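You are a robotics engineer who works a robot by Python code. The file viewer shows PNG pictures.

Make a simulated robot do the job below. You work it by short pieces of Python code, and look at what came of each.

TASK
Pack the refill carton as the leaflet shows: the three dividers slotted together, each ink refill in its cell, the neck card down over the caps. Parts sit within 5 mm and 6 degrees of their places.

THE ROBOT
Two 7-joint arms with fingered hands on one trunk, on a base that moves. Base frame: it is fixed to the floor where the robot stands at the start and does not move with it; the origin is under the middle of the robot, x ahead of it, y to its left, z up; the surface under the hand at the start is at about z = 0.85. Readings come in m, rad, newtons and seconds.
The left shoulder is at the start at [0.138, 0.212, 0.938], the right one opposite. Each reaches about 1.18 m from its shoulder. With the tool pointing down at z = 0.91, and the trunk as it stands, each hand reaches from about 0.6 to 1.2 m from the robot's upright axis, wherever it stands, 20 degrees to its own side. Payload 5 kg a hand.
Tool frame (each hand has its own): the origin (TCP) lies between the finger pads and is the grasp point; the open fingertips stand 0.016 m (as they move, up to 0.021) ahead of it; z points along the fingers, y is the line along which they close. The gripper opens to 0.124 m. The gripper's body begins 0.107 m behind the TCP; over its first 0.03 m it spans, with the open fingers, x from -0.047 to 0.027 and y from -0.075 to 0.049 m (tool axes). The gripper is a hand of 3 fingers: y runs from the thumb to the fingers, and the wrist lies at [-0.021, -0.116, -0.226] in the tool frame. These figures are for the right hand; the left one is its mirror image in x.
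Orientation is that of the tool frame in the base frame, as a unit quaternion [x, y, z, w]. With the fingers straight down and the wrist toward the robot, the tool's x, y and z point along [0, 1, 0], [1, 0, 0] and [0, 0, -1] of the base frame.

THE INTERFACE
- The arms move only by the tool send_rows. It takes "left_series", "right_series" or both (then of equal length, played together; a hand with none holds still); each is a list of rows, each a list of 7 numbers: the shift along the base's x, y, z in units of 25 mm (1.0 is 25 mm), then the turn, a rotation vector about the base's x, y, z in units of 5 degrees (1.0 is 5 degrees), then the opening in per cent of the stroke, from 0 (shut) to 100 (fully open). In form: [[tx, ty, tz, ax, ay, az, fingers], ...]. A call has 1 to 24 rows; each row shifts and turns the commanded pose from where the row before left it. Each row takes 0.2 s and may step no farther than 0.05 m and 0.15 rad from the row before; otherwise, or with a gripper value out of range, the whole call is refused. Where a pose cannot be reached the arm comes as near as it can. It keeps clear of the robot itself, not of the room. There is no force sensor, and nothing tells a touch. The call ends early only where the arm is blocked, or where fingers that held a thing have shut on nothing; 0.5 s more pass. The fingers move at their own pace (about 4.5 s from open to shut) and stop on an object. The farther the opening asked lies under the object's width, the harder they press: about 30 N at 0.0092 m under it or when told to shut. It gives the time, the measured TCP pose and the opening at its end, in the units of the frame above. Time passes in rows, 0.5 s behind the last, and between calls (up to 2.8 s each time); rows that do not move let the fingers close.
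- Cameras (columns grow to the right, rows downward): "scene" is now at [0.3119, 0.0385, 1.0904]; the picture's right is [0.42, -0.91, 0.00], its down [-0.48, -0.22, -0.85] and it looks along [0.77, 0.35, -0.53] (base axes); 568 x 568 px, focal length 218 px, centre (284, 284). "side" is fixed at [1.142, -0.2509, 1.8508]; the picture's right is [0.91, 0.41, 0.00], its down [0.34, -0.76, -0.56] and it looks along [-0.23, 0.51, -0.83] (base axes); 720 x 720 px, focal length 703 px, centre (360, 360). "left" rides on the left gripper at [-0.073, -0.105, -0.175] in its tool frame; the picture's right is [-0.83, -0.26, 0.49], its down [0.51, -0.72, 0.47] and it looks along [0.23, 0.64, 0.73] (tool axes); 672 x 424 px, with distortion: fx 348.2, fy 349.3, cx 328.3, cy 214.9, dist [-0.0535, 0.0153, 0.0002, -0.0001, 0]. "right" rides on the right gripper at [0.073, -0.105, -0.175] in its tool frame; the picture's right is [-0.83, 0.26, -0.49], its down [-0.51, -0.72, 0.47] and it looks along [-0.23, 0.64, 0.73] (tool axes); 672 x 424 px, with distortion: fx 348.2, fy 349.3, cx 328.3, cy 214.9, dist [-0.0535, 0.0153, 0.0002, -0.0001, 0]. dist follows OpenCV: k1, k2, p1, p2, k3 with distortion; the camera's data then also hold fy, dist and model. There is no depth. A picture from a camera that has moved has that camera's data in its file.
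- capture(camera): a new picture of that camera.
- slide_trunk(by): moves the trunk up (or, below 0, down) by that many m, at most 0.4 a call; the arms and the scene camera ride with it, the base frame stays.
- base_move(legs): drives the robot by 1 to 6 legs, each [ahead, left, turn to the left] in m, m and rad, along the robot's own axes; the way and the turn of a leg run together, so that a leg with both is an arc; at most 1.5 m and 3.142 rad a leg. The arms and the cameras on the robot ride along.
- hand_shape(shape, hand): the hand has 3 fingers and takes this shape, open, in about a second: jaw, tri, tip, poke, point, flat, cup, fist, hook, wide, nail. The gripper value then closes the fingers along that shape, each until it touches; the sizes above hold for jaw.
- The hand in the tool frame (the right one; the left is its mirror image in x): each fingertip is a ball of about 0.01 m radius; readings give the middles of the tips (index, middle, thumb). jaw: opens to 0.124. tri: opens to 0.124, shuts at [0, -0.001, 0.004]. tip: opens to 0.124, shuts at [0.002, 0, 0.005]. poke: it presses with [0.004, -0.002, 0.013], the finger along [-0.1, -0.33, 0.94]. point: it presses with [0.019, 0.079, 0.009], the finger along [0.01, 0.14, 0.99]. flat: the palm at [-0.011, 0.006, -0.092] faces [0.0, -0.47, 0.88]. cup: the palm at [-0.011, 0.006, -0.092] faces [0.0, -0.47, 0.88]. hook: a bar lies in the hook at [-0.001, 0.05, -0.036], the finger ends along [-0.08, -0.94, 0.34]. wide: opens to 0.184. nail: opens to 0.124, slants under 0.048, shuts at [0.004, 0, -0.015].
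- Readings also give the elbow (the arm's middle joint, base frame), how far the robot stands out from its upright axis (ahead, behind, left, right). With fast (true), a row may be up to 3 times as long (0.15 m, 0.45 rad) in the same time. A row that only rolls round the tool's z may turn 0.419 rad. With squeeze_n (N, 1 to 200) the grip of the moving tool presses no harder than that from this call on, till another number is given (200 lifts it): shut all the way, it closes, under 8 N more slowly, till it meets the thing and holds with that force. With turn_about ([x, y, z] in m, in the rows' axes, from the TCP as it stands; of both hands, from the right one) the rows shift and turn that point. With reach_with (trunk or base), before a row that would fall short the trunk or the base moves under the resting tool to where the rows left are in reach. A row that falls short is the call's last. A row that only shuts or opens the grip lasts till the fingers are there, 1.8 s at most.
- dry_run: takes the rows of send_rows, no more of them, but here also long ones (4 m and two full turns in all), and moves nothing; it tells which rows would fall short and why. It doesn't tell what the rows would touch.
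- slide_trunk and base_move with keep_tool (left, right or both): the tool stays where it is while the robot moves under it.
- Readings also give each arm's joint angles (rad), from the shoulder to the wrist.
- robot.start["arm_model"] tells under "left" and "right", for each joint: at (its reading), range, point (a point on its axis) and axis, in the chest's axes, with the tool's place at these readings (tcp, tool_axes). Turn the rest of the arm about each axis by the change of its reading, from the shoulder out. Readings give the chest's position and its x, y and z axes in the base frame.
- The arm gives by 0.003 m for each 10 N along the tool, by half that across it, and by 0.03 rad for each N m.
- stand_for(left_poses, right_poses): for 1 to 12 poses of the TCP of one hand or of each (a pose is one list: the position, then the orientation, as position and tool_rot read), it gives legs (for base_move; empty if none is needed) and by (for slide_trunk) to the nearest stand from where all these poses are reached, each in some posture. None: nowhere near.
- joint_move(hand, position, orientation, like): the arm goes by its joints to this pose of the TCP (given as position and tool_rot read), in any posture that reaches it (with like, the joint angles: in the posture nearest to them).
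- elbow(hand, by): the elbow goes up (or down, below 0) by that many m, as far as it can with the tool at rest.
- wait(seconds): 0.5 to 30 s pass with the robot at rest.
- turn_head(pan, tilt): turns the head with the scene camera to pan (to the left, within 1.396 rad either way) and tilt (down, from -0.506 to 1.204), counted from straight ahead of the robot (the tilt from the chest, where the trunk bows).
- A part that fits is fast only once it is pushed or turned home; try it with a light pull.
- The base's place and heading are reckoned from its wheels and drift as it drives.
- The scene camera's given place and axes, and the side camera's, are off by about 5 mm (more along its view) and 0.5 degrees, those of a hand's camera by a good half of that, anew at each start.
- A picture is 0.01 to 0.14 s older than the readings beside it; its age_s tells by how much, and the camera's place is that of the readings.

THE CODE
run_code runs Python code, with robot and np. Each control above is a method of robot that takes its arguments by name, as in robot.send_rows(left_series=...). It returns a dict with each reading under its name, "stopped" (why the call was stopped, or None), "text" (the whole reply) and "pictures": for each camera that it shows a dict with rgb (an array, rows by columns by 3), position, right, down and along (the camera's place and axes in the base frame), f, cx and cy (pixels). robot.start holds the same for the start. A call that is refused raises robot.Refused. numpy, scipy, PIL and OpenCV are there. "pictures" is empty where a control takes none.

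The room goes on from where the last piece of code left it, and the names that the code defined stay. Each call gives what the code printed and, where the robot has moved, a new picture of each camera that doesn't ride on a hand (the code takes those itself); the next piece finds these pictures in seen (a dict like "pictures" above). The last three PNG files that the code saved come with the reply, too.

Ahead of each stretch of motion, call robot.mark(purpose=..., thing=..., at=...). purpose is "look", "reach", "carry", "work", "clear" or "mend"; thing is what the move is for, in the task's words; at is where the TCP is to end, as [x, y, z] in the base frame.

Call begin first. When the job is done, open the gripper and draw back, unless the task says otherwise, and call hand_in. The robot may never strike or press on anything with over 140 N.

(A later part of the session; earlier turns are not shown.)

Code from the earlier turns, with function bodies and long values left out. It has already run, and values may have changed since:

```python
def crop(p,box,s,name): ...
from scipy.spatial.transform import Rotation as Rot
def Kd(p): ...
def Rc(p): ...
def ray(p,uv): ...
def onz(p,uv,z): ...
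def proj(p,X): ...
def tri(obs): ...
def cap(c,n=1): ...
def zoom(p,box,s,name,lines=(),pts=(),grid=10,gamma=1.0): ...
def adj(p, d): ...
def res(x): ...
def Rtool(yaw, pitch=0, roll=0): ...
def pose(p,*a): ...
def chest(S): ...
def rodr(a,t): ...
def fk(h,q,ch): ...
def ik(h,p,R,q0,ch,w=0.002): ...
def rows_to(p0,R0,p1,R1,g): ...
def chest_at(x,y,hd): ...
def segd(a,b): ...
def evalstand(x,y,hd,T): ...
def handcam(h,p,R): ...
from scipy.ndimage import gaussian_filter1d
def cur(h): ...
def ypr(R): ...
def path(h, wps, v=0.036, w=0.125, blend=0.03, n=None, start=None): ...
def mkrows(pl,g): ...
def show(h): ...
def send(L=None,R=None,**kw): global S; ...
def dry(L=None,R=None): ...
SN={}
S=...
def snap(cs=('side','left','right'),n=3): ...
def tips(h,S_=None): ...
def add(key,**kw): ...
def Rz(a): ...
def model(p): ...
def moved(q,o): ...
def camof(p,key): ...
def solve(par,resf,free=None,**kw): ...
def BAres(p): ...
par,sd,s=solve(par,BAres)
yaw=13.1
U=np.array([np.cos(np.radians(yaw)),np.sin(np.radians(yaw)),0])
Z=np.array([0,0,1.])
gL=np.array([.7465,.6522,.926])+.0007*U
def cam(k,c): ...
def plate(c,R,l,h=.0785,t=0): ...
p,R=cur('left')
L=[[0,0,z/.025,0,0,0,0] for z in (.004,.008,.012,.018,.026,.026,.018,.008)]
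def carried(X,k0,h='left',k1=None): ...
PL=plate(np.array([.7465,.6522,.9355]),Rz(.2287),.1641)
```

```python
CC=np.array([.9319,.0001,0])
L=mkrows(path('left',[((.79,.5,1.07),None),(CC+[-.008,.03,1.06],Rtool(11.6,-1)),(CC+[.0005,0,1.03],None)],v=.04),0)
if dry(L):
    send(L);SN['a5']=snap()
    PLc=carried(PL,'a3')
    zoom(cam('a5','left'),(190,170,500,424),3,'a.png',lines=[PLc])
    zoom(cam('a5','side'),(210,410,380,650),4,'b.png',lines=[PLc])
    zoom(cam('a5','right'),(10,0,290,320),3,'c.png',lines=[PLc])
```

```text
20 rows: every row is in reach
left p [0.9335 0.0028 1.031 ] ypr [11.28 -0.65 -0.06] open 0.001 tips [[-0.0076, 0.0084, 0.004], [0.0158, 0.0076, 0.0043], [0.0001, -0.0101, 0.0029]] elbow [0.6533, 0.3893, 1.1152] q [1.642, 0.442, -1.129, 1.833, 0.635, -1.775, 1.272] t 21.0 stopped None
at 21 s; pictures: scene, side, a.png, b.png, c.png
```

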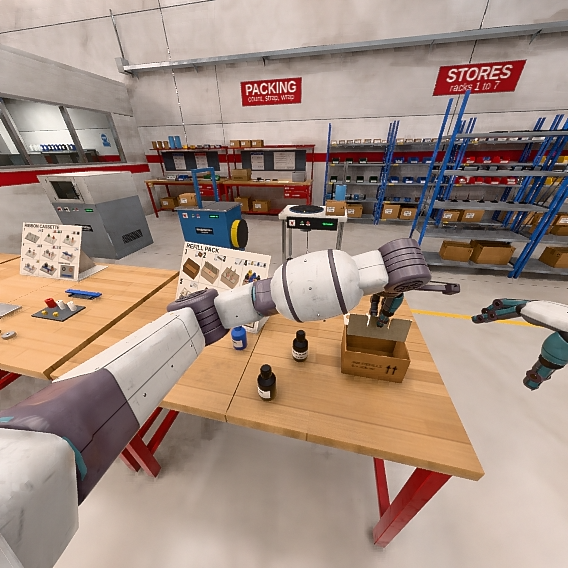

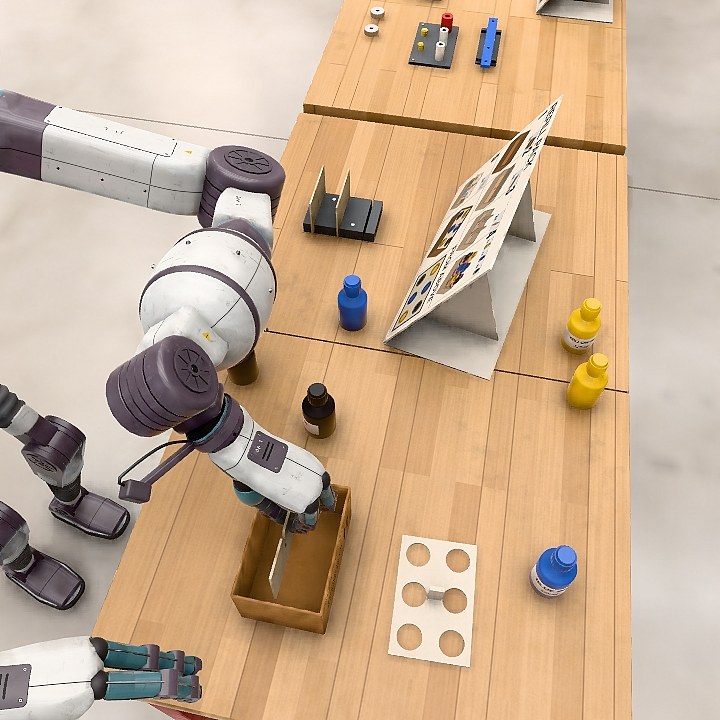

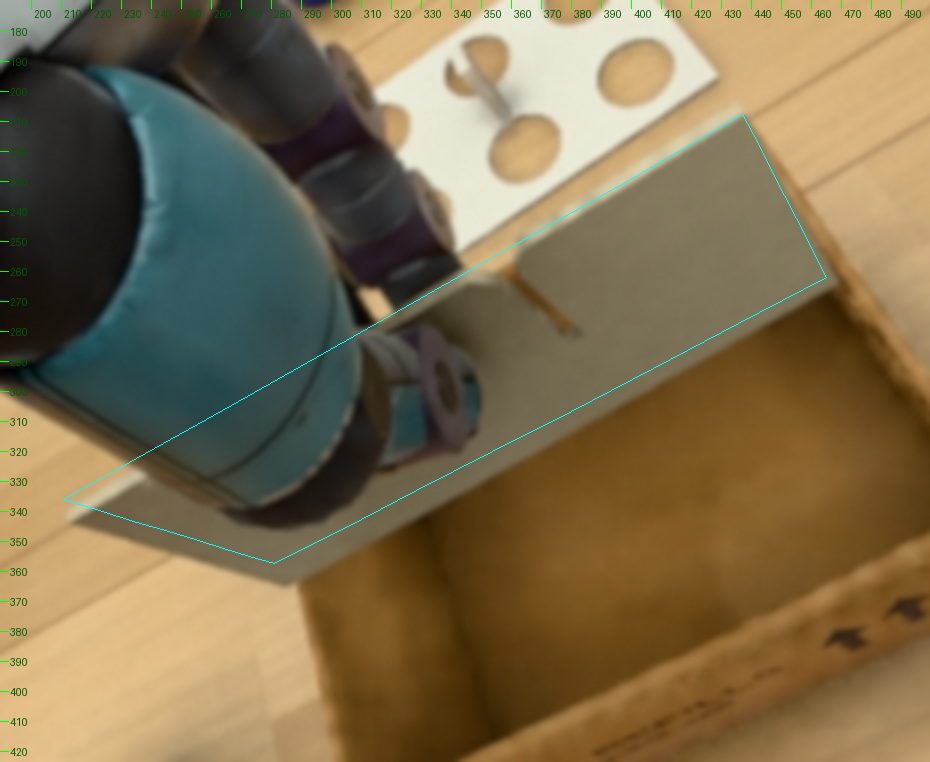

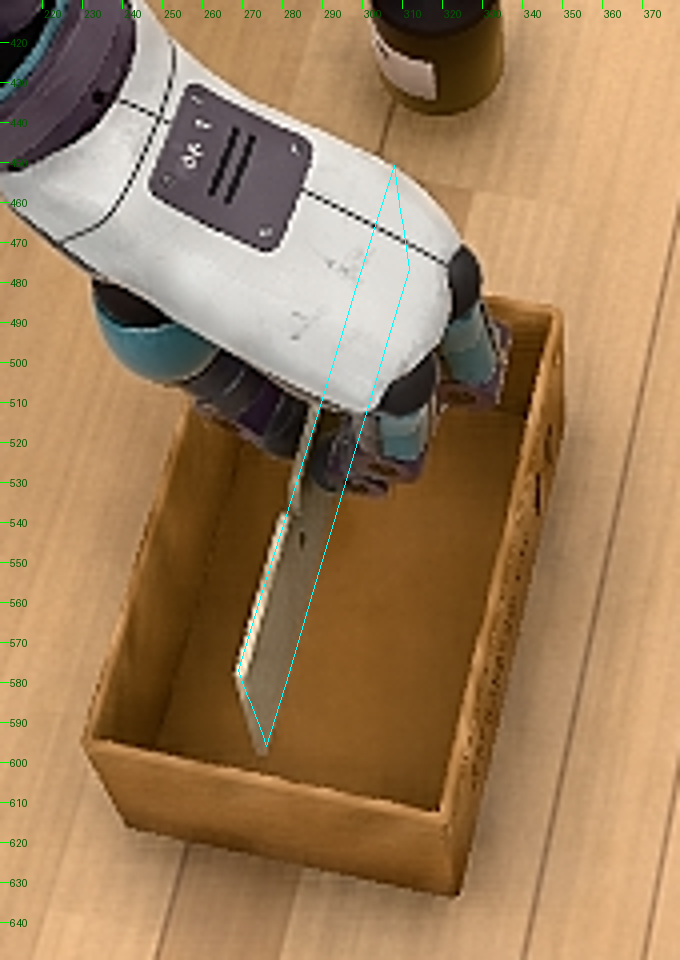

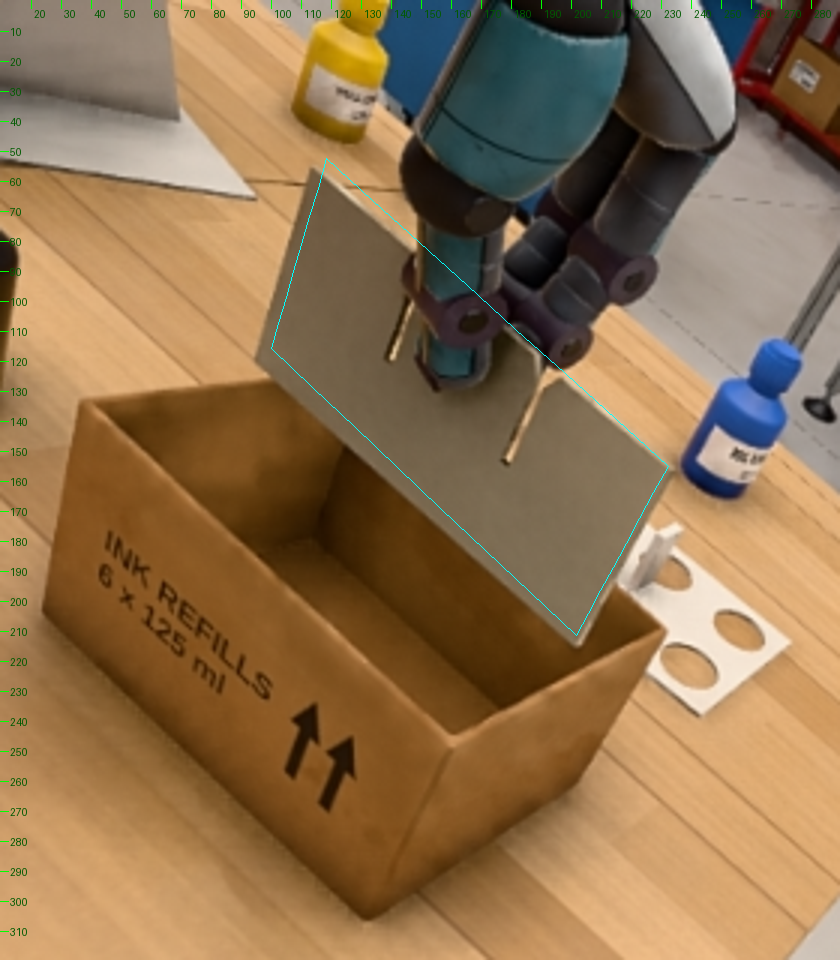

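```python
from scipy.ndimage import map_coordinates
def edgemeas(p,A,B,t0=.1,t1=.9,nseg=3,r=3.):
    out=[];img=p['rgb'].astype(float);off=np.arange(-r-1,r+1.01,.25)
    for a,b in zip(np.linspace(t0,t1,nseg+1)[:-1],np.linspace(t0,t1,nseg+1)[1:]):
        t=np.linspace(a,b,21);uv=proj(p,A+np.outer(t,B-A))
        if uv.min()<r or uv[:,0].max()>img.shape[1]-r or uv[:,1].max()>img.shape[0]-r: continue
        d=uv[-1]-uv[0];d/=np.linalg.norm(d);n=np.array([-d[1],d[0]])
        Q=uv[:,None]+off[None,:,None]*n
        pr=np.stack([map_coordinates(img[...,c],[Q[...,1],Q[...,0]],order=1,mode='nearest') for c in range(3)],-1)
        g=np.linalg.norm(gaussian_filter1d(gaussian_filter1d(pr,1.5,axis=0),1.6,axis=1,order=1,mode='nearest'),axis=2).mean(0)*4
        i=np.argmax(g[4:-4])+4
        if g[i]<g[i-1] or g[i]<g[i+1] or g[i]<4: continue
        o=off[i]+.25*.5*(g[i-1]-g[i+1])/(g[i-1]-2*g[i]+g[i+1])
        out.append(((a+b)/2,uv[10]+o*n,n,g[i],o))
    return out
def cpt(p,a,b,z,inner=0):
    c=p['cart'];w=p['wall'][0]*inner
    return np.array([c[0],c[1],p['zt'][0]])+Rz(c[2])@[a*(c[3]/2-w),b*(c[4]/2-w),z*c[5]]
def kpt(p,a,b):
    k=p['card'];return np.array([k[0],k[1],p['zt'][0]+.002])+Rz(k[2])@[a*k[3]/2,b*k[4]/2,0]
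def dpose(p,name):
    # pose of a divider's bottom centre in the carton's frame: u,v,z, rotation vector
    x=p[name];c=p['cart'];R=Rz(c[2])@Rot.from_rotvec(x[3:]).as_matrix()@(np.eye(3) if name=='L' else Rz(-np.pi/2))
    return np.array([c[0],c[1],p['zt'][0]])+Rz(c[2])@x[:3],R
def dpt(p,name,a,b,z):
    o,R=dpose(p,name);d=p['dd'];return o+R@[a*d[0]/2,b*(d[1] if name=='L' else d[2])/2,z*d[3]]
def PT(p,s): return {'c':cpt,'k':kpt,'d':dpt}[s[0]](p,*s[1:])
def E(key,a,b,t0=.1,t1=.9,n=3): return (key,a,b,t0,t1,n)
def efit(p,edges,free,prior=lambda p:[],rs=(4,2,1.5),verbose=True):
    for r in rs:
        M=[(e,edgemeas(camof(p,e[0]),PT(p,e[1]),PT(p,e[2]),e[3],e[4],e[5],r)) for e in edges]
        def rf(q):
            C={k:camof(q,k) for k in {e[0] for e in edges}};o=[]
            for e,m in M:
                if not m: continue
                A,B=PT(q,e[1]),PT(q,e[2]);uv=proj(C[e[0]],[A+x[0]*(B-A) for x in m])
                o+=[(u-x[1])@x[2]/.3 for u,x in zip(uv,m)]
            o=np.array(o);o=np.sign(o)*np.sqrt(8*(np.sqrt(1+o**2/4)-1))
            return np.r_[o,prior(q)]
        p,sd,s=solve(p,rf,free)
    if verbose:
        for e,m in M:
            A,B=PT(p,e[1]),PT(p,e[2]);print(e[0][1],e[1],e[2],[(round(float((proj(camof(p,e[0]),A+x[0]*(B-A))[0]-x[1])@x[2]),1),int(x[3])) for x in m])
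    return p,sd
def over(p,edges,key,box,s,name):
    zoom(camof(p,key),box,s,name,lines=[[PT(p,e[1])+t*(PT(p,e[2])-PT(p,e[1])) for t in e[3:5]] for e in edges if e[0]==key],grid=20)
p=dict(par);p['wall']=np.array([.003]);p['dd']=np.array([.003,.165,.108,.079]);p['L']=np.array([0,.002,.113,0,0,0.])
kl,kr,ks=('a5','left'),('a5','right'),('a5','side')
p[kl]=np.zeros(6);p[kr]=np.zeros(6)
def zp(box,s,x,y): return (box[0]+x/s-.5,box[1]+y/s-.5)
PO=[(kl,('d','L',0,-1,1),zp((190,170),3,742,108)),(kl,('d','L',-1,-1,0),zp((190,170),3,836,287)),(kl,('d','L',-1,1,0),zp((190,170),3,287,587)),(kl,('d','L',-1,1,1),zp((190,170),3,68,521)),(kl,('k',-1,-1),zp((190,170),3,719,74)),
(kr,('d','L',-1,1,1),zp((10,0),3,311,168)),(kr,('d','L',-1,1,0),zp((10,0),3,255,359)),(kr,('d','L',-1,-1,0),zp((10,0),3,577,646)),(kr,('d','L',0,-1,1),zp((10,0),3,670,468)),
(ks,('d','L',0,-1,1),zp((210,410),4,240,677)),(ks,('d','L',0,-1,0),zp((210,410),4,262,754))]
PO+=[(kr,('c',a,b,z),uv) for a,b,z,uv in [(-1,1,1,(35.75,133.25)),(1,-1,1,(232.25,210)),(-1,-1,1,(159.75,249.5)),(-1,1,0,(23.25,204.25)),(-1,-1,0,(131.75,307)),(1,-1,0,(201.75,261.25))]]
PS=np.array([.0008,.0008,.0008,.002,.002,.002])
p,sd,s=solve(p,lambda q:np.r_[np.concatenate([(proj(camof(q,k),PT(q,a))[0]-uv)/.5 for k,a,uv in PO]),q[kl]/PS,q[kr]/PS,(q['dd']-[.003,.165,.108,.079])/[.0002,.001,.001,.001]],['L',kl,kr,'dd'])
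print(s.cost,p['L'][:3],np.degrees(p['L'][3:]),p['dd'],p[kl],p[kr])
def cartR(k): return [E(k,('c',-1,1,0),('c',-1,1,1)),E(k,('c',1,-1,0),('c',1,-1,1)),E(k,('c',-1,1,0),('c',-1,-1,0)),E(k,('c',-1,-1,0),('c',1,-1,0)),E(k,('c',-1,1,1,1),('c',-1,-1,1,1)),E(k,('c',-1,-1,1,1),('c',1,-1,1,1)),E(k,('k',-1,-1),('k',1,-1))]
def cartS(k): return [E(k,('c',-1,-1,1),('c',-1,1,1),.05,.5),E(k,('c',-1,-1,0),('c',1,-1,0)),E(k,('c',-1,-1,0),('c',-1,-1,1),n=1),E(k,('c',1,-1,0),('c',1,1,0)),E(k,('c',-1,-1,1,1),('c',1,-1,1,1)),E(k,('c',1,-1,1,1),('c',1,1,1,1),.05,.6),E(k,('k',-1,-1),('k',-1,1)),E(k,('k',-1,1),('k',1,1))]
d=lambda *a:('d','L')+a
ED=cartR(kr)+cartS(ks)+[E(kr,('c',-1,1,1),('c',1,1,1),.1,.6),
E(kr,d(-1,1,0),d(-1,1,1)),E(kr,d(-1,1,0),d(-1,-1,0)),E(kr,d(1,-1,0),d(1,-1,1)),E(kr,d(-1,1,1),d(-1,-1,1),.03,.25,1),E(kr,d(-1,1,1),d(-1,-1,1),.75,.97,2),
E(kl,d(-1,1,0),d(-1,1,1)),E(kl,d(-1,1,0),d(-1,-1,0)),E(kl,d(-1,-1,0),d(-1,-1,1)),E(kl,d(-1,1,1),d(-1,-1,1),.01,.08,1),E(kl,d(-1,1,1),d(-1,-1,1),.73,.97,2),
E(kl,('k',-1,-1),('k',-1,1),.05,.6),E(kl,('k',-1,-1),('k',1,-1)),E(kl,('c',-1,1,1),('c',1,1,1),.1,.35,2),E(kl,('c',-1,-1,1),('c',1,-1,1)),E(kl,('c',-1,1,1,1),('c',-1,-1,1,1),.3,.9),
E(ks,d(-1,1,1),d(-1,-1,1),.73,.97,2),E(ks,d(1,1,1),d(1,-1,1),.73,.97,2),E(ks,d(1,1,0),d(1,-1,0),.55,.95),E(ks,d(-1,-1,0),d(-1,-1,1),n=2)]
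def pri(q): return np.r_[q[kl]/PS,q[kr]/PS,(q['dd']-[.003,.165,.108,.079])/[.0005,.001,.001,.001],(q['cart']-par['cart'])/[.0005,.0005,.002,.0004,.0005,.0004]]
p,sd=efit(p,ED,['L',kl,kr,'dd','cart','wall'],pri,rs=(2,1.5))
print(p['L'][:3],np.degrees(p['L'][3:]),sd['L'],p['dd'],p['cart'],p['wall'],p[kl],p[kr])
over(p,ED,kl,(190,120,600,424),3,'a.png');over(p,ED,kr,(10,30,290,320),4,'b.png')
```

```text
19.065466971711007 [-0.0001  0.0009  0.1126] [-0.5543  0.9777 -0.333 ] [0.003  0.1647 0.108  0.0793] [ 0.0004 -0.0005 -0.0001 -0.0014  0.0003 -0.0006] [ 0.0004 -0.0005 -0.      0.0016 -0.0002  0.0021]
right ('c', -1, 1, 0) ('c', -1, 1, 1) [(-0.1, 57), (-0.2, 51), (-0.2, 56)]
right ('c', 1, -1, 0) ('c', 1, -1, 1) [(0.2, 70), (0.3, 67), (0.3, 88)]
right ('c', -1, 1, 0) ('c', -1, -1, 0) [(-0.1, 27), (-0.1, 29), (-0.2, 29)]
right ('c', -1, -1, 0) ('c', 1, -1, 0) [(-0.1, 18), (-0.1, 18), (-0.1, 25)]
right ('c', -1, 1, 1, 1) ('c', -1, -1, 1, 1) [(-0.1, 61), (-0.1, 59), (-0.1, 52)]
right ('c', -1, -1, 1, 1) ('c', 1, -1, 1, 1) [(0.2, 79), (0.3, 91), (0.4, 85)]
right ('k', -1, -1) ('k', 1, -1) [(-0.1, 77), (-0.1, 78), (-0.1, 81)]
side ('c', -1, -1, 1) ('c', -1, 1, 1) [(-1.6, 57), (-1.4, 46), (0.9, 49)]
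side ('c', -1, -1, 0) ('c', 1, -1, 0) [(-0.4, 47), (-0.4, 36), (-0.3, 65)]
side ('c', -1, -1, 0) ('c', -1, -1, 1) [(-0.0, 95)]
side ('c', 1, -1, 0) ('c', 1, 1, 0) [(-0.3, 49), (-0.3, 42), (-0.3, 41)]
side ('c', -1, -1, 1, 1) ('c', 1, -1, 1, 1) [(-0.1, 115), (0.0, 93), (0.0, 95)]
side ('c', 1, -1, 1, 1) ('c', 1, 1, 1, 1) [(0.1, 85), (0.1, 80), (-0.0, 73)]
side ('k', -1, -1) ('k', -1, 1) [(0.5, 85), (0.4, 83), (0.4, 95)]
side ('k', -1, 1) ('k', 1, 1) [(-0.2, 81), (-0.2, 77), (-0.2, 103)]
right ('c', -1, 1, 1) ('c', 1, 1, 1) [(0.2, 66), (0.1, 61), (-0.2, 59)]
right ('d', 'L', -1, 1, 0) ('d', 'L', -1, 1, 1) [(0.1, 61), (0.1, 76), (0.1, 78)]
right ('d', 'L', -1, 1, 0) ('d', 'L', -1, -1, 0) [(-0.0, 44), (-0.0, 55), (-0.1, 50)]
right ('d', 'L', 1, -1, 0) ('d', 'L', 1, -1, 1) [(-0.5, 70), (-0.2, 88), (-0.2, 74)]
right ('d', 'L', -1, 1, 1) ('d', 'L', -1, -1, 1) [(0.1, 84)]
right ('d', 'L', -1, 1, 1) ('d', 'L', -1, -1, 1) [(0.1, 80), (0.1, 60)]
left ('d', 'L', -1, 1, 0) ('d', 'L', -1, 1, 1) [(-0.1, 47), (-0.1, 51), (-0.1, 49)]
left ('d', 'L', -1, 1, 0) ('d', 'L', -1, -1, 0) [(-0.1, 30), (0.0, 26), (0.0, 28)]
left ('d', 'L', -1, -1, 0) ('d', 'L', -1, -1, 1) [(0.3, 15), (0.3, 14)]
left ('d', 'L', -1, 1, 1) ('d', 'L', -1, -1, 1) [(-0.1, 63)]
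left ('d', 'L', -1, 1, 1) ('d', 'L', -1, -1, 1) [(-0.0, 48), (-0.0, 50)]
left ('k', -1, -1) ('k', -1, 1) [(-0.1, 65), (-0.1, 66), (-0.1, 67)]
left ('k', -1, -1) ('k', 1, -1) [(-0.1, 44), (-0.1, 48), (-0.2, 55)]
left ('c', -1, 1, 1) ('c', 1, 1, 1) [(0.1, 29)]
left ('c', -1, -1, 1) ('c', 1, -1, 1) [(0.1, 7), (-0.2, 15), (-0.1, 28)]
left ('c', -1, 1, 1, 1) ('c', -1, -1, 1, 1) [(0.1, 33), (-0.4, 25), (-0.1, 25)]
side ('d', 'L', -1, 1, 1) ('d', 'L', -1, -1, 1) [(0.1, 172), (0.0, 213)]
side ('d', 'L', 1, 1, 1) ('d', 'L', 1, -1, 1) [(-0.1, 118), (-0.1, 149)]
side ('d', 'L', 1, 1, 0) ('d', 'L', 1, -1, 0) [(-0.0, 15), (0.0, 13), (-0.1, 20)]
side ('d', 'L', -1, -1, 0) ('d', 'L', -1, -1, 1) [(0.2, 49), (0.2, 95)]
[-0.0004  0.0009  0.1121] [-0.7384  0.9571 -0.1385] [0.0002 0.0002 0.0004 0.0038 0.0027 0.0033] [0.0033 0.1645 0.108  0.0797] [ 0.9322 -0.0006  0.2284  0.1175  0.1744  0.099 ] [0.0031] [ 0.0011 -0.0009  0.0005 -0.0031 -0.0009 -0.0017] [ 0.     -0.0003  0.0003  0.0015  0.0008  0.001 ]
at 21 s; pictures: a.png, b.png
```

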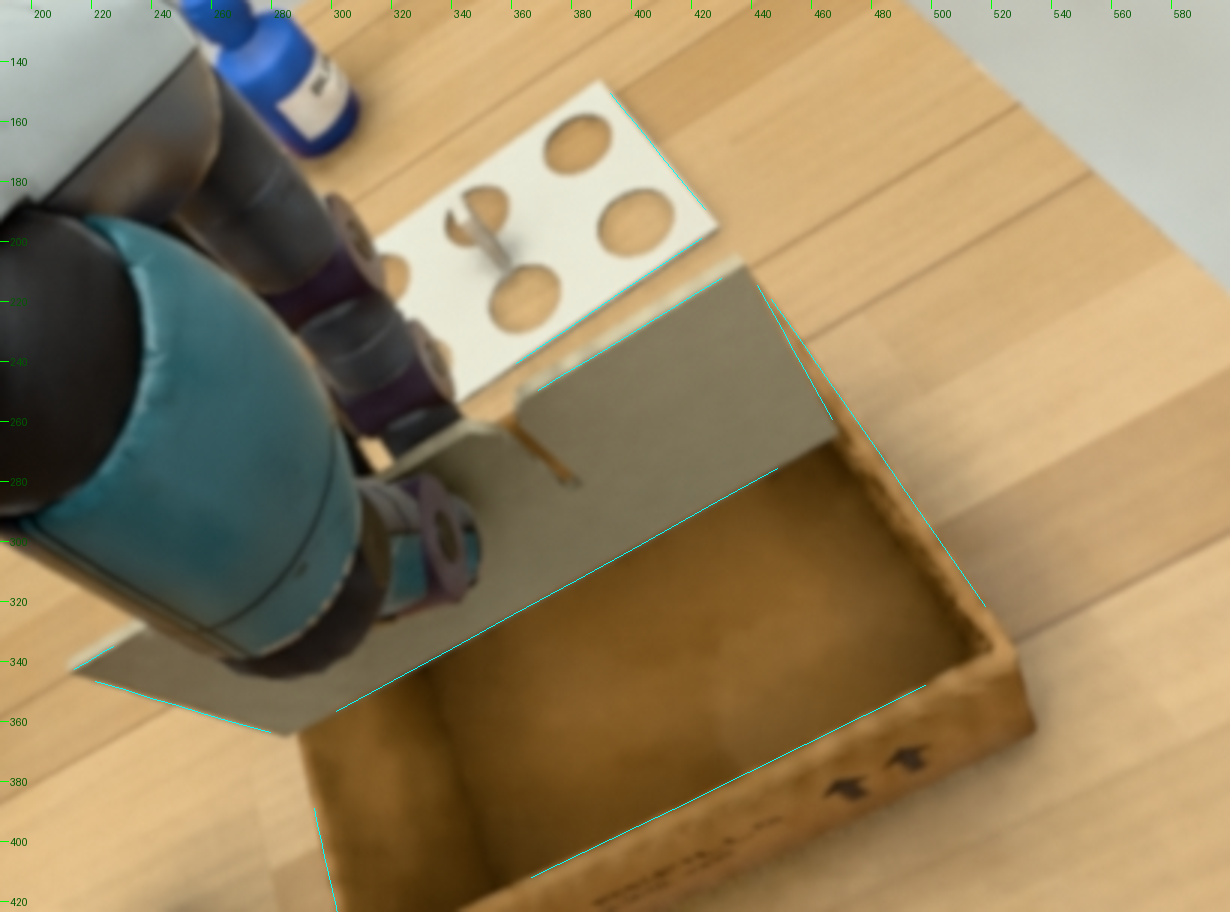

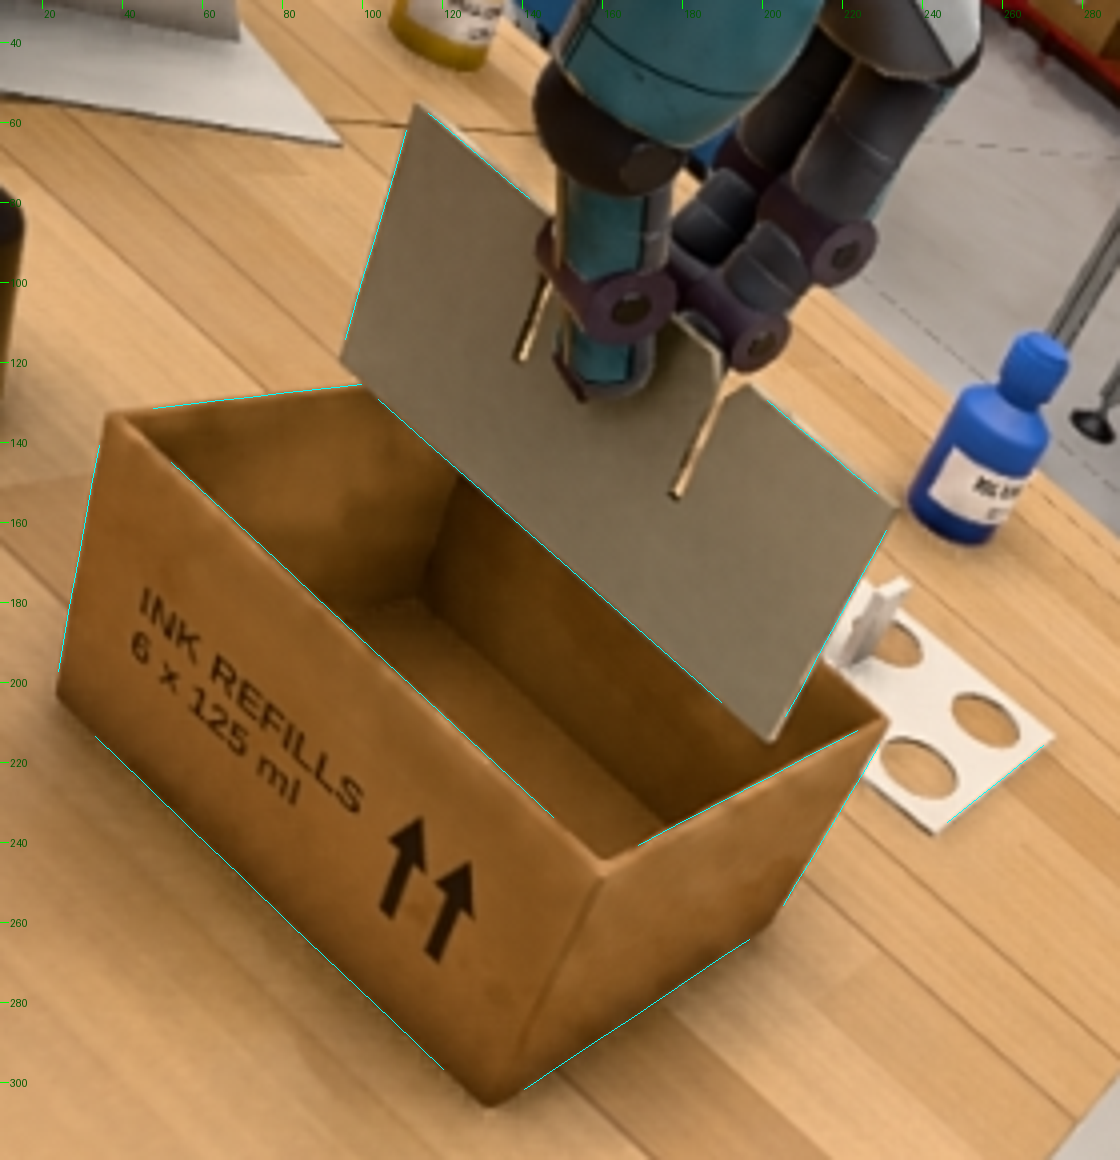

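```python
par=p
def target(name,x,h='left'):
    o,R=dpose(par,name);q=dict(par);q[name]=np.array(x,float);o2,R2=dpose(q,name)
    t,Rt=cur(h);dR=Rot.from_matrix(R2@R.T);return o2+dR.apply(t-o),dR*Rt
def predict(name,k0,h='left'):
    o,R=dpose(par,name);S0=SN[k0]['S'];dR=Rot.from_quat(S[h+'_tool_rot'])*Rot.from_quat(S0[h+'_tool_rot']).inv()
    o=carried(o,k0,h);R=dR.as_matrix()@R;c=par['cart'];B=Rz(c[2])
    return np.r_[B.T@(o-[c[0],c[1],par['zt'][0]]),Rot.from_matrix(B.T@R@(np.eye(3) if name=='L' else Rz(np.pi/2))).as_rotvec()]
def cartS(k): return [E(k,('c',-1,-1,0),('c',1,-1,0)),E(k,('c',-1,-1,0),('c',-1,-1,1),n=1),E(k,('c',1,-1,0),('c',1,1,0)),E(k,('c',-1,-1,1,1),('c',1,-1,1,1)),E(k,('c',1,-1,1,1),('c',1,1,1,1),.05,.6)]
def rep(n): print(n,'mm',(par[n][:3]*1000).round(1),'deg',np.degrees(par[n][3:]).round(2))
send(mkrows(path('left',[target('L',[0,0,.102,0,0,0])],n=3),0))
SN['a6']=snap()
def fitL(k,k0,rs=(3,1.5)):
    global par,ED
    kl,kr,ks=(k,'left'),(k,'right'),(k,'side');p=dict(par);p[kl]=np.zeros(6);p[kr]=par[(k0,'right')].copy();p['L']=predict('L',k0)
    d=lambda *a:('d','L')+a
    ED=cartR(kr)+[E(kr,('c',-1,1,1),('c',1,1,1),.1,.4),
    E(kr,d(-1,1,0),d(-1,1,1)),E(kr,d(-1,1,0),d(-1,-1,0)),E(kr,d(1,-1,0),d(1,-1,1)),E(kr,d(-1,1,1),d(-1,-1,1),.03,.25,1),E(kr,d(-1,1,1),d(-1,-1,1),.75,.97,2),
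    E(kl,d(-1,1,0),d(-1,1,1)),E(kl,d(-1,1,0),d(-1,-1,0)),E(kl,d(-1,-1,0),d(-1,-1,1)),E(kl,d(-1,1,1),d(-1,-1,1),.01,.08,1),E(kl,d(-1,1,1),d(-1,-1,1),.73,.97,2),
    E(kl,('k',-1,-1),('k',-1,1),.05,.6),E(kl,('k',-1,-1),('k',1,-1)),E(kl,('c',-1,1,1),('c',1,1,1),.1,.35,2),E(kl,('c',-1,-1,1),('c',1,-1,1)),E(kl,('c',-1,1,1,1),('c',-1,-1,1,1),.3,.9),
    E(ks,d(-1,1,1),d(-1,-1,1),.73,.97,2),E(ks,d(1,1,1),d(1,-1,1),.73,.97,2),E(ks,d(1,1,0),d(1,-1,0),.55,.95),E(ks,d(-1,-1,0),d(-1,-1,1),n=2)]
    ED=visible(p,ED)
    par,sd=efit(p,ED,['L',kl,kr],lambda q:np.r_[q[kl]/PS,q[kr]/PS,(q['L']-p['L'])/[.003,.003,.003,.05,.05,.05]],rs=rs,verbose=False)
    rep('L');print('sd',sd['L'][:3]*1000,np.degrees(sd['L'][3:]),par[kl],par[kr])
def hidden(p,o,X):
    # is X hidden from o by the carton's walls?
    c=p['cart'];B=Rz(c[2]);z=np.array([c[0],c[1],p['zt'][0]]);a=B.T@(X-z);b=B.T@(o-z)
    if a[2]>c[5]: return False
    T=a+(b-a)*(c[5]-a[2])/(b[2]-a[2]);ins=abs(a[0])<c[3]/2 and abs(a[1])<c[4]/2
    if ins: return not(abs(T[0])<c[3]/2-.005 and abs(T[1])<c[4]/2-.005)
    Q=np.linspace(a,T,30);return bool(((abs(Q[:,0])<c[3]/2+.003)&(abs(Q[:,1])<c[4]/2+.003)).any())
def visible(p,ED):
    out=[]
    for e in ED:
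        if e[1][0]=='c': out.append(e);continue
        A,B=PT(p,e[1]),PT(p,e[2]);o=camof(p,e[0])['position'];t=np.linspace(e[3],e[4],21);ok=np.array([not hidden(p,o,A+s*(B-A)) for s in t])
        if ok.sum()>=5: out.append((e[0],e[1],e[2],t[ok].min(),t[ok].max(),max(1,round(e[5]*ok.mean()))))
    return out
fitL('a6','a5')
```

```text
left p [ 0.9329 -0.0002  1.0189] ypr [11.11 -1.71  0.81] open 0.001 tips [[-0.0076, 0.0084, 0.004], [0.0158, 0.0076, 0.0043], [0.0001, -0.0101, 0.0029]] elbow [0.6507, 0.3866, 1.1098] q [1.634, 0.436, -1.147, 1.836, 0.606, -1.772, 1.279] t 22.0 stopped None
L mm [ -0.3  -1.1 101.7] deg [ 0.03 -0.09 -0.07]
sd [0.1244 0.1618 0.2072] [0.1446 0.11   0.0915] [ 0.0005 -0.0013  0.0006 -0.0015 -0.0008 -0.0015] [ 0.0005 -0.0001  0.0004  0.0018  0.      0.0013]
at 22 s; pictures: scene, side
```

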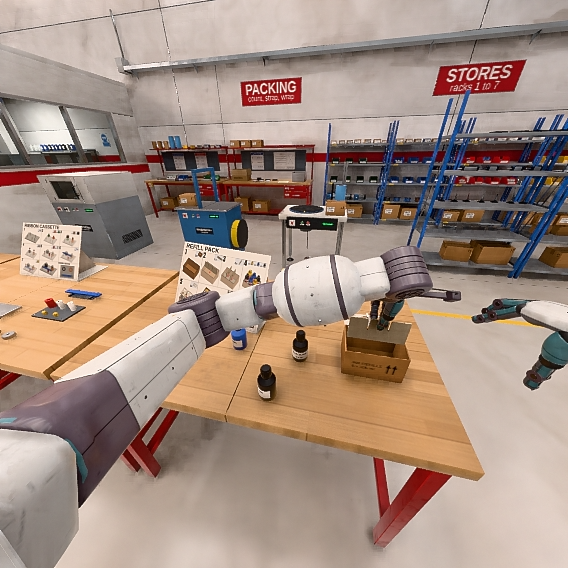

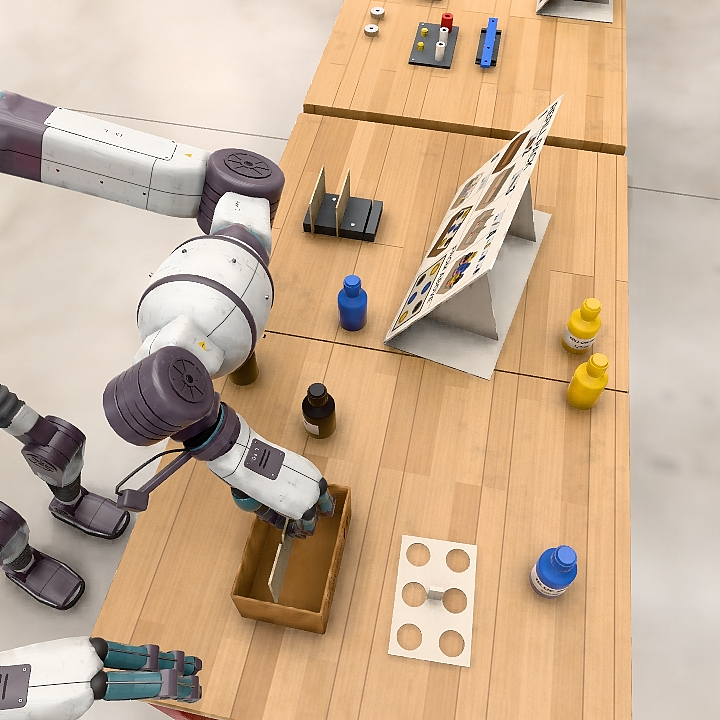

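```python
a=target('L',[0,-.0002,.1005,0,0,0]);b=target('L',[0,-.0002,.009,0,0,0]);p0,R0=cur('left')
L=[rows_to(p0,R0,*a,0)];dz=np.array([.003,.005,.008,.012,.016,.016,.014,.01,.005,.0025]);dz*= (a[0][2]-b[0][2])/dz.sum()
L+=[[0,0,-z/.025,0,0,0,0] for z in dz]
send(L);SN['a7']=snap();fitL('a7','a6')
over(par,ED,('a7','left'),(190,120,600,424),2,'a.png');over(par,ED,('a7','right'),(10,30,290,320),3,'b.png')
```

```text
left p [ 0.9336 -0.0003  0.9267] ypr [11.44 -1.69  0.64] open 0.001 tips [[-0.0076, 0.0084, 0.004], [0.0158, 0.0076, 0.0043], [0.0001, -0.0101, 0.0029]] elbow [0.6356, 0.3912, 1.0679] q [1.532, 0.452, -1.213, 1.808, 0.506, -1.662, 1.318] t 24.6 stopped None
L mm [-0.2 -1.5 10.9] deg [ 0.87 -0.37  1.26]
sd [0.2168 0.2251 0.2802] [0.2316 0.1718 0.1382] [-0.0005 -0.0005 -0.0004 -0.0011 -0.0029 -0.0037] [0.0003 0.0002 0.0006 0.0014 0.0005 0.0029]
at 25 s; pictures: scene, side, a.png, b.png
```

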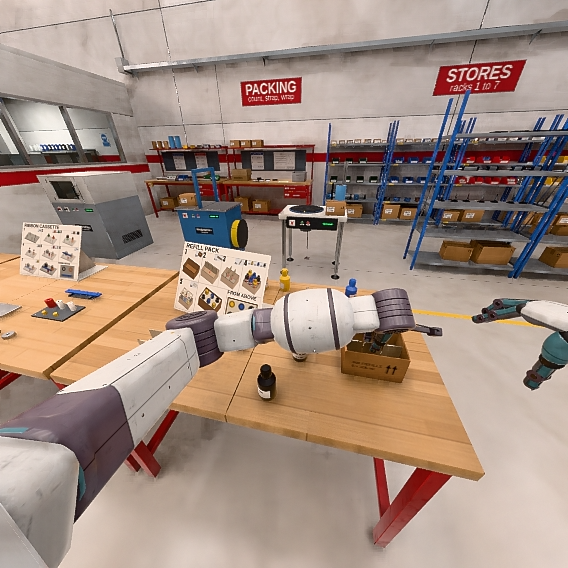

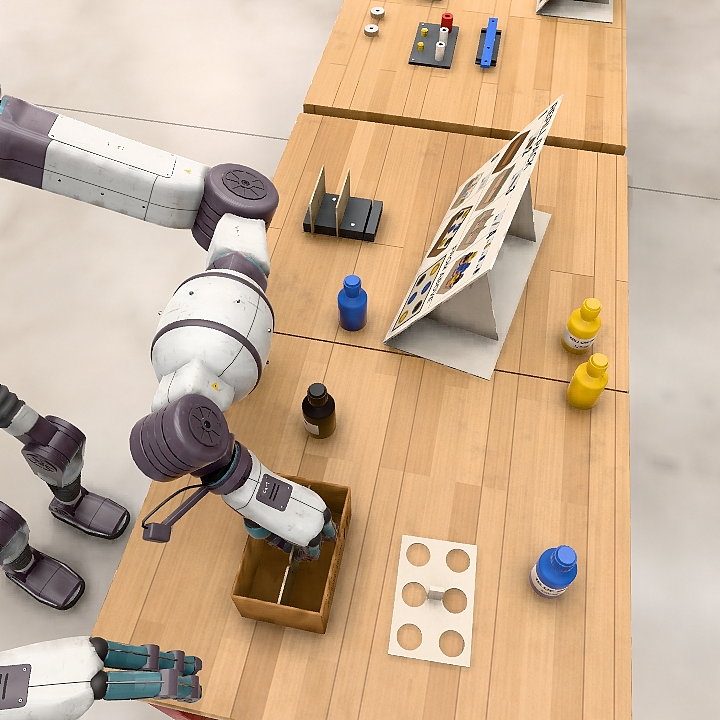

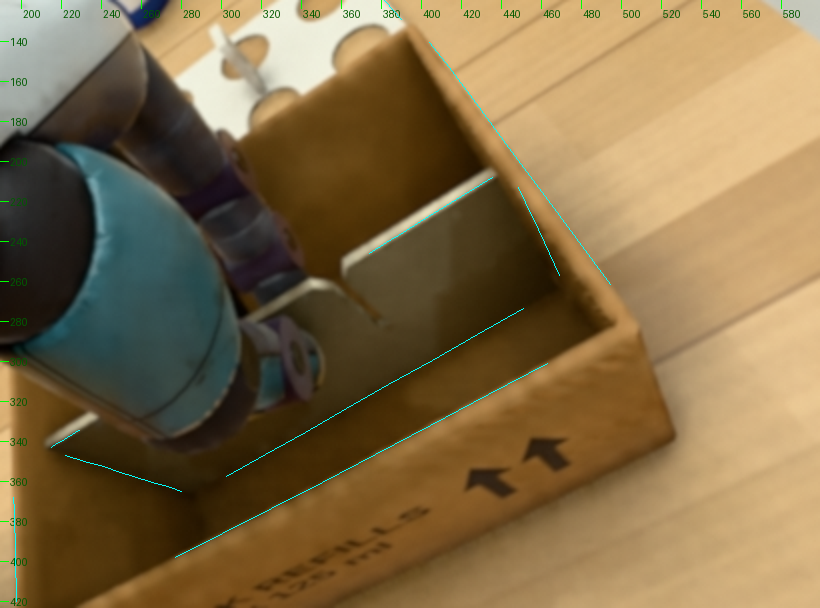

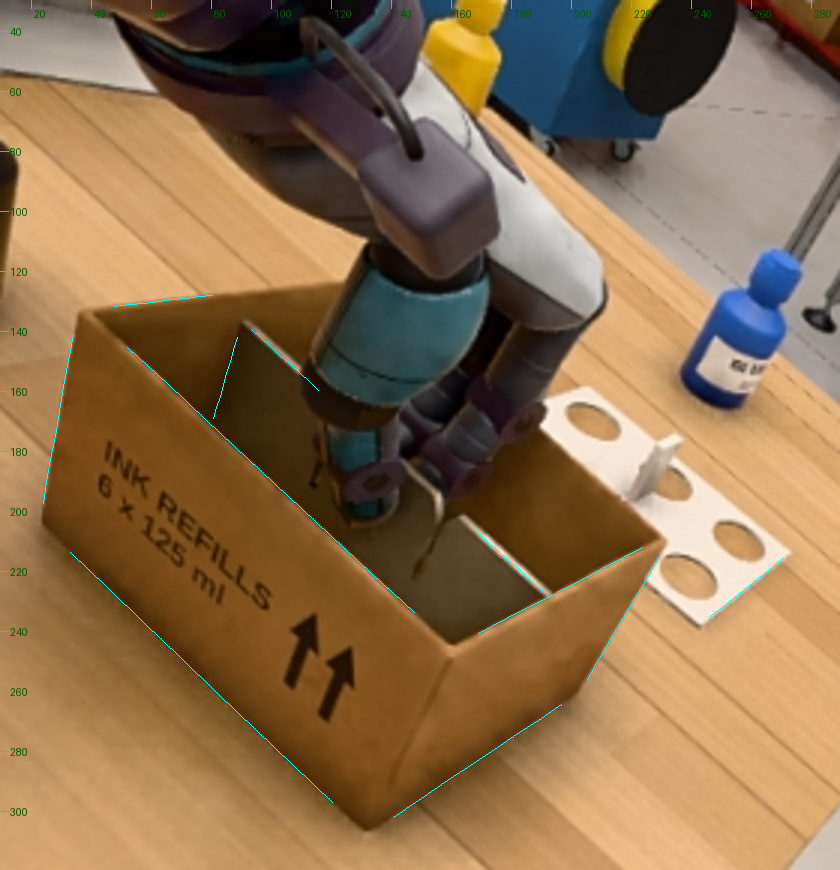

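```python
SN['a7']['left']=cap('left',8)
par['L']=np.r_[np.array([-.3,-1.1,101.7])/1000,np.radians([.03,-.09,-.07])];L6=par['L'].copy()
p=dict(par);p['L']=predict('L','a6');p[('a7','left')]=par[('a6','left')].copy();print(p['L'])
ED2=[e for e in ED if not(e[0][1]=='left' and (e[1]==d(-1,-1,0) or e[1][0]=='k'))]
kl,kr=('a7','left'),('a7','right')
ED2+=[E(kl,('c',-1,-1,0),('c',-1,-1,1)),E(kl,('c',-1,-1,0),('c',-1,1,0),.05,.5),E(kl,('c',1,-1,1),('c',1,1,1),.05,.4)]
q,sd=efit(p,ED2,['L',kl,kr],lambda q:np.r_[q[kl]/PS,q[kr]/PS,(q['L']-p['L'])/[.003,.003,.003,.05,.05,.05]],rs=(2,1.5),verbose=False)
print(q['L'][:3]*1000,np.degrees(q['L'][3:]),sd['L'],q[kl])
def outline(p,n,a=-1): return [dpt(p,n,a,b,z) for b,z in ((-1,0),(1,0),(1,1),(-1,1),(-1,0))]
zoom(camof(par,('a6','left')),(200,190,500,380),3.5,'a.png',pts=outline(par,'L'),grid=20)
c=camof(par,('a6','left'));c['rgb']=SN['a7']['left']['rgb']
zoom(c,(200,190,500,380),3.5,'b.png',pts=outline(par,'L'),grid=20,gamma=.5)
```

```text
[ 0.0003 -0.0016  0.0095 -0.0024 -0.0012  0.0044]
[0.7246 0.7152 9.3221] [-0.5154 -0.1339  0.0928] [0.0003 0.0006 0.0005 0.0087 0.0028 0.0064] [-0.0006 -0.0006 -0.0006 -0.0008 -0.0009 -0.0037]
at 25 s; pictures: a.png, b.png
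```

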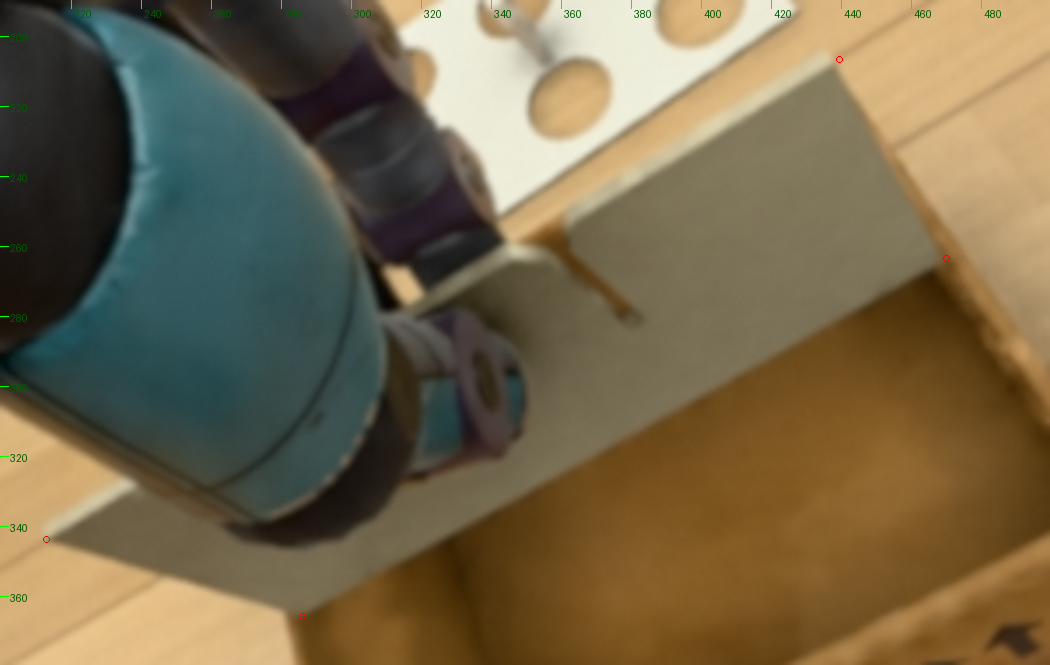

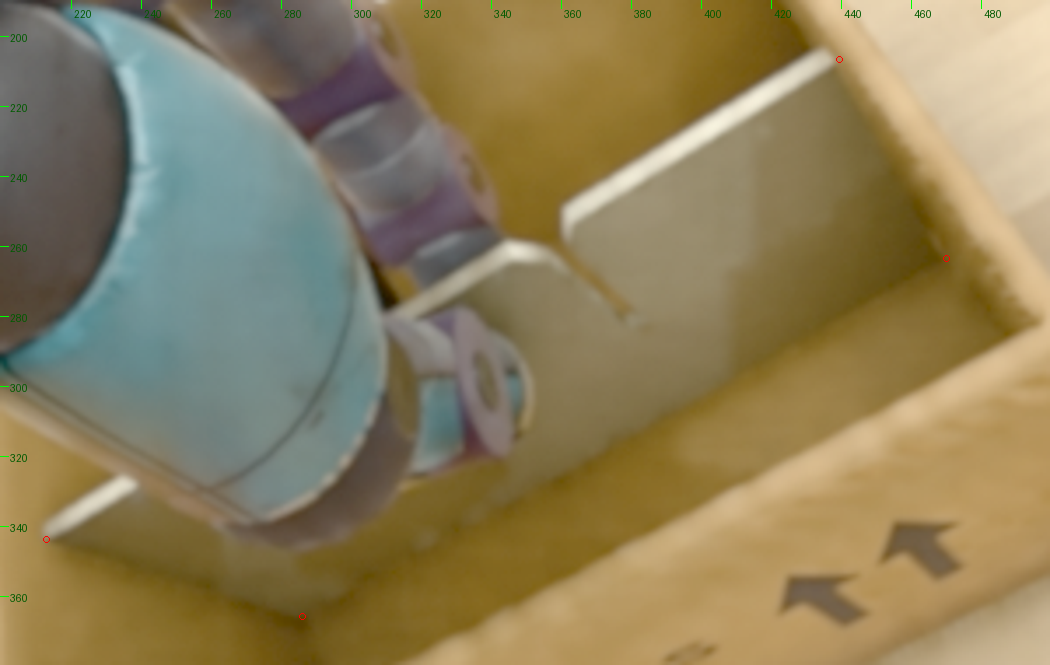

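```python
par=q
for k,uv in ((('a0','right'),(56,217.25)),(('a1','right'),(114.25,179)),(('s','side'),(276.5,501.5))):
    zs=np.arange(-.003,.012,.0002);e=[np.linalg.norm(proj(camof(par,k),cpt(par,1 if k[1]=='right' else -1,1,0,1)+z*Z)[0]-uv) for z in zs];print(k,zs[np.argmin(e)],min(e))
send(mkrows(path('left',[target('L',[0,.0003,.0028,-.004,0,0])],n=4),0))
SN['a8']=snap(n=5)
def fitL(k,k0,held=True,rs=(2,1.5)):
    global par,ED
    kl,kr,ks=(k,'left'),(k,'right'),(k,'side');p=dict(par);p[kl]=par[(k0,'left')].copy();p[kr]=par[(k0,'right')].copy()
    if held:p['L']=predict('L',k0)
    ED=[((k,e[0][1]),)+e[1:] for e in ED2]
    par,sd=efit(p,ED,['L',kl,kr],lambda q:np.r_[q[kl]/PS,q[kr]/PS,(q['L']-p['L'])/[.003,.003,.003,.05,.05,.05]],rs=rs,verbose=False)
    rep('L');print('sd',sd['L'][:3]*1000,np.degrees(sd['L'][3:]),par[kl],par[kr])
fitL('a8','a7')
zoom(cam('a8','left'),(200,190,500,380),3.5,'b.png',pts=outline(par,'L'),grid=20,gamma=.5)
```

```text
('a0', 'right') 0.0030000000000000027 0.13480824736062702
('a1', 'right') 0.005000000000000004 0.32998116942728467
('s', 'side') -0.000599999999999999 0.18038701682092032
left p [ 0.9304 -0.001   0.9218] ypr [11.44 -1.85  0.63] open 0.001 tips [[-0.0076, 0.0084, 0.004], [0.0158, 0.0076, 0.0043], [0.0001, -0.0101, 0.0029]] elbow [0.633, 0.3939, 1.0659] q [1.527, 0.449, -1.216, 1.803, 0.497, -1.655, 1.321] t 25.4 stopped None
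L mm [-1.1  3.2  7.3] deg [-0.15 -0.82  0.18]
sd [0.3135 0.7273 0.5526] [0.526  0.1847 0.3968] [-0.0003  0.0006 -0.0001  0.0028 -0.002   0.0006] [ 0.0007 -0.0003  0.      0.0024  0.0004  0.0001]
at 25 s; pictures: scene, side, b.png
```

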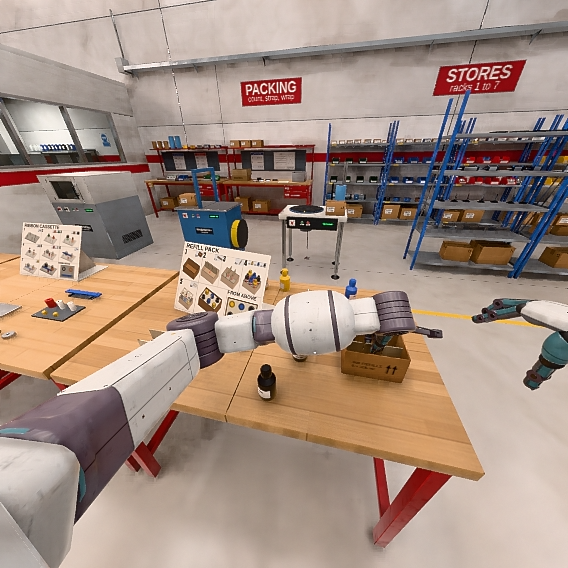

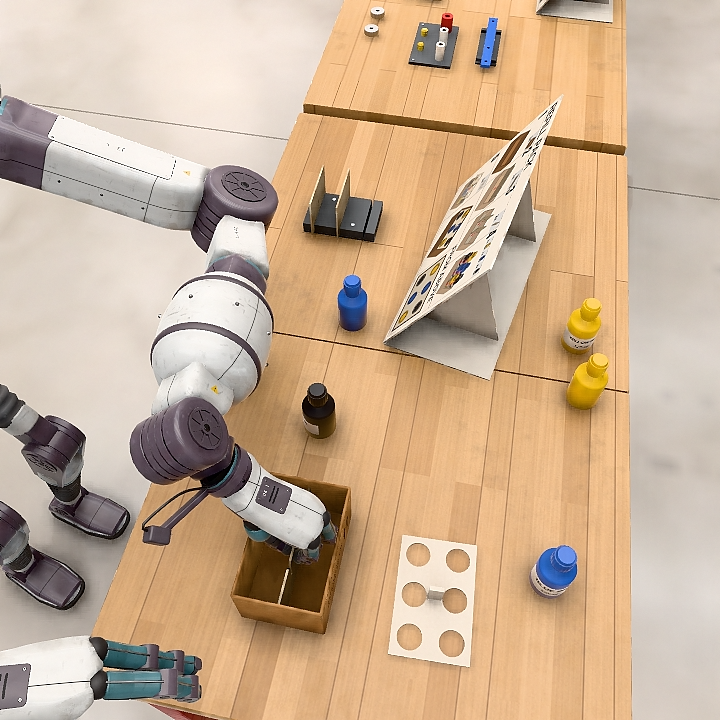

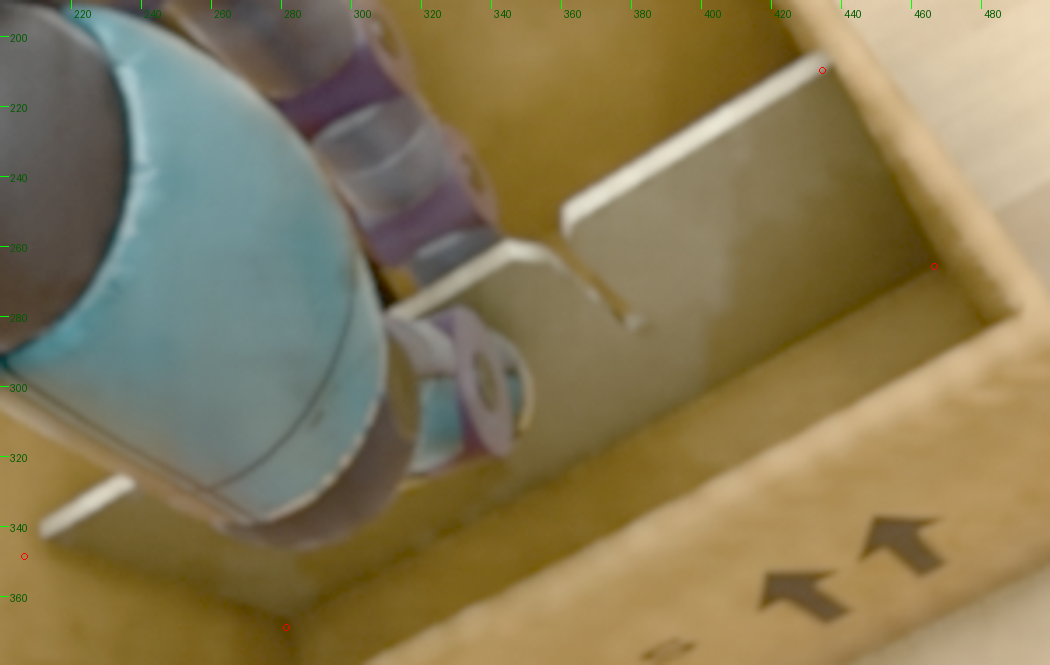

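```python
zoom(SN['a8']['right'],(75,125,205,245),7,'a.png',gamma=.55)
zoom(SN['a8']['side'],(260,545,320,620),10,'b.png',gamma=.55)
zoom(SN['a5']['right'],(125,85,215,165),8,'c.png')
```

```text
at 25 s; pictures: a.png, b.png, c.png
```

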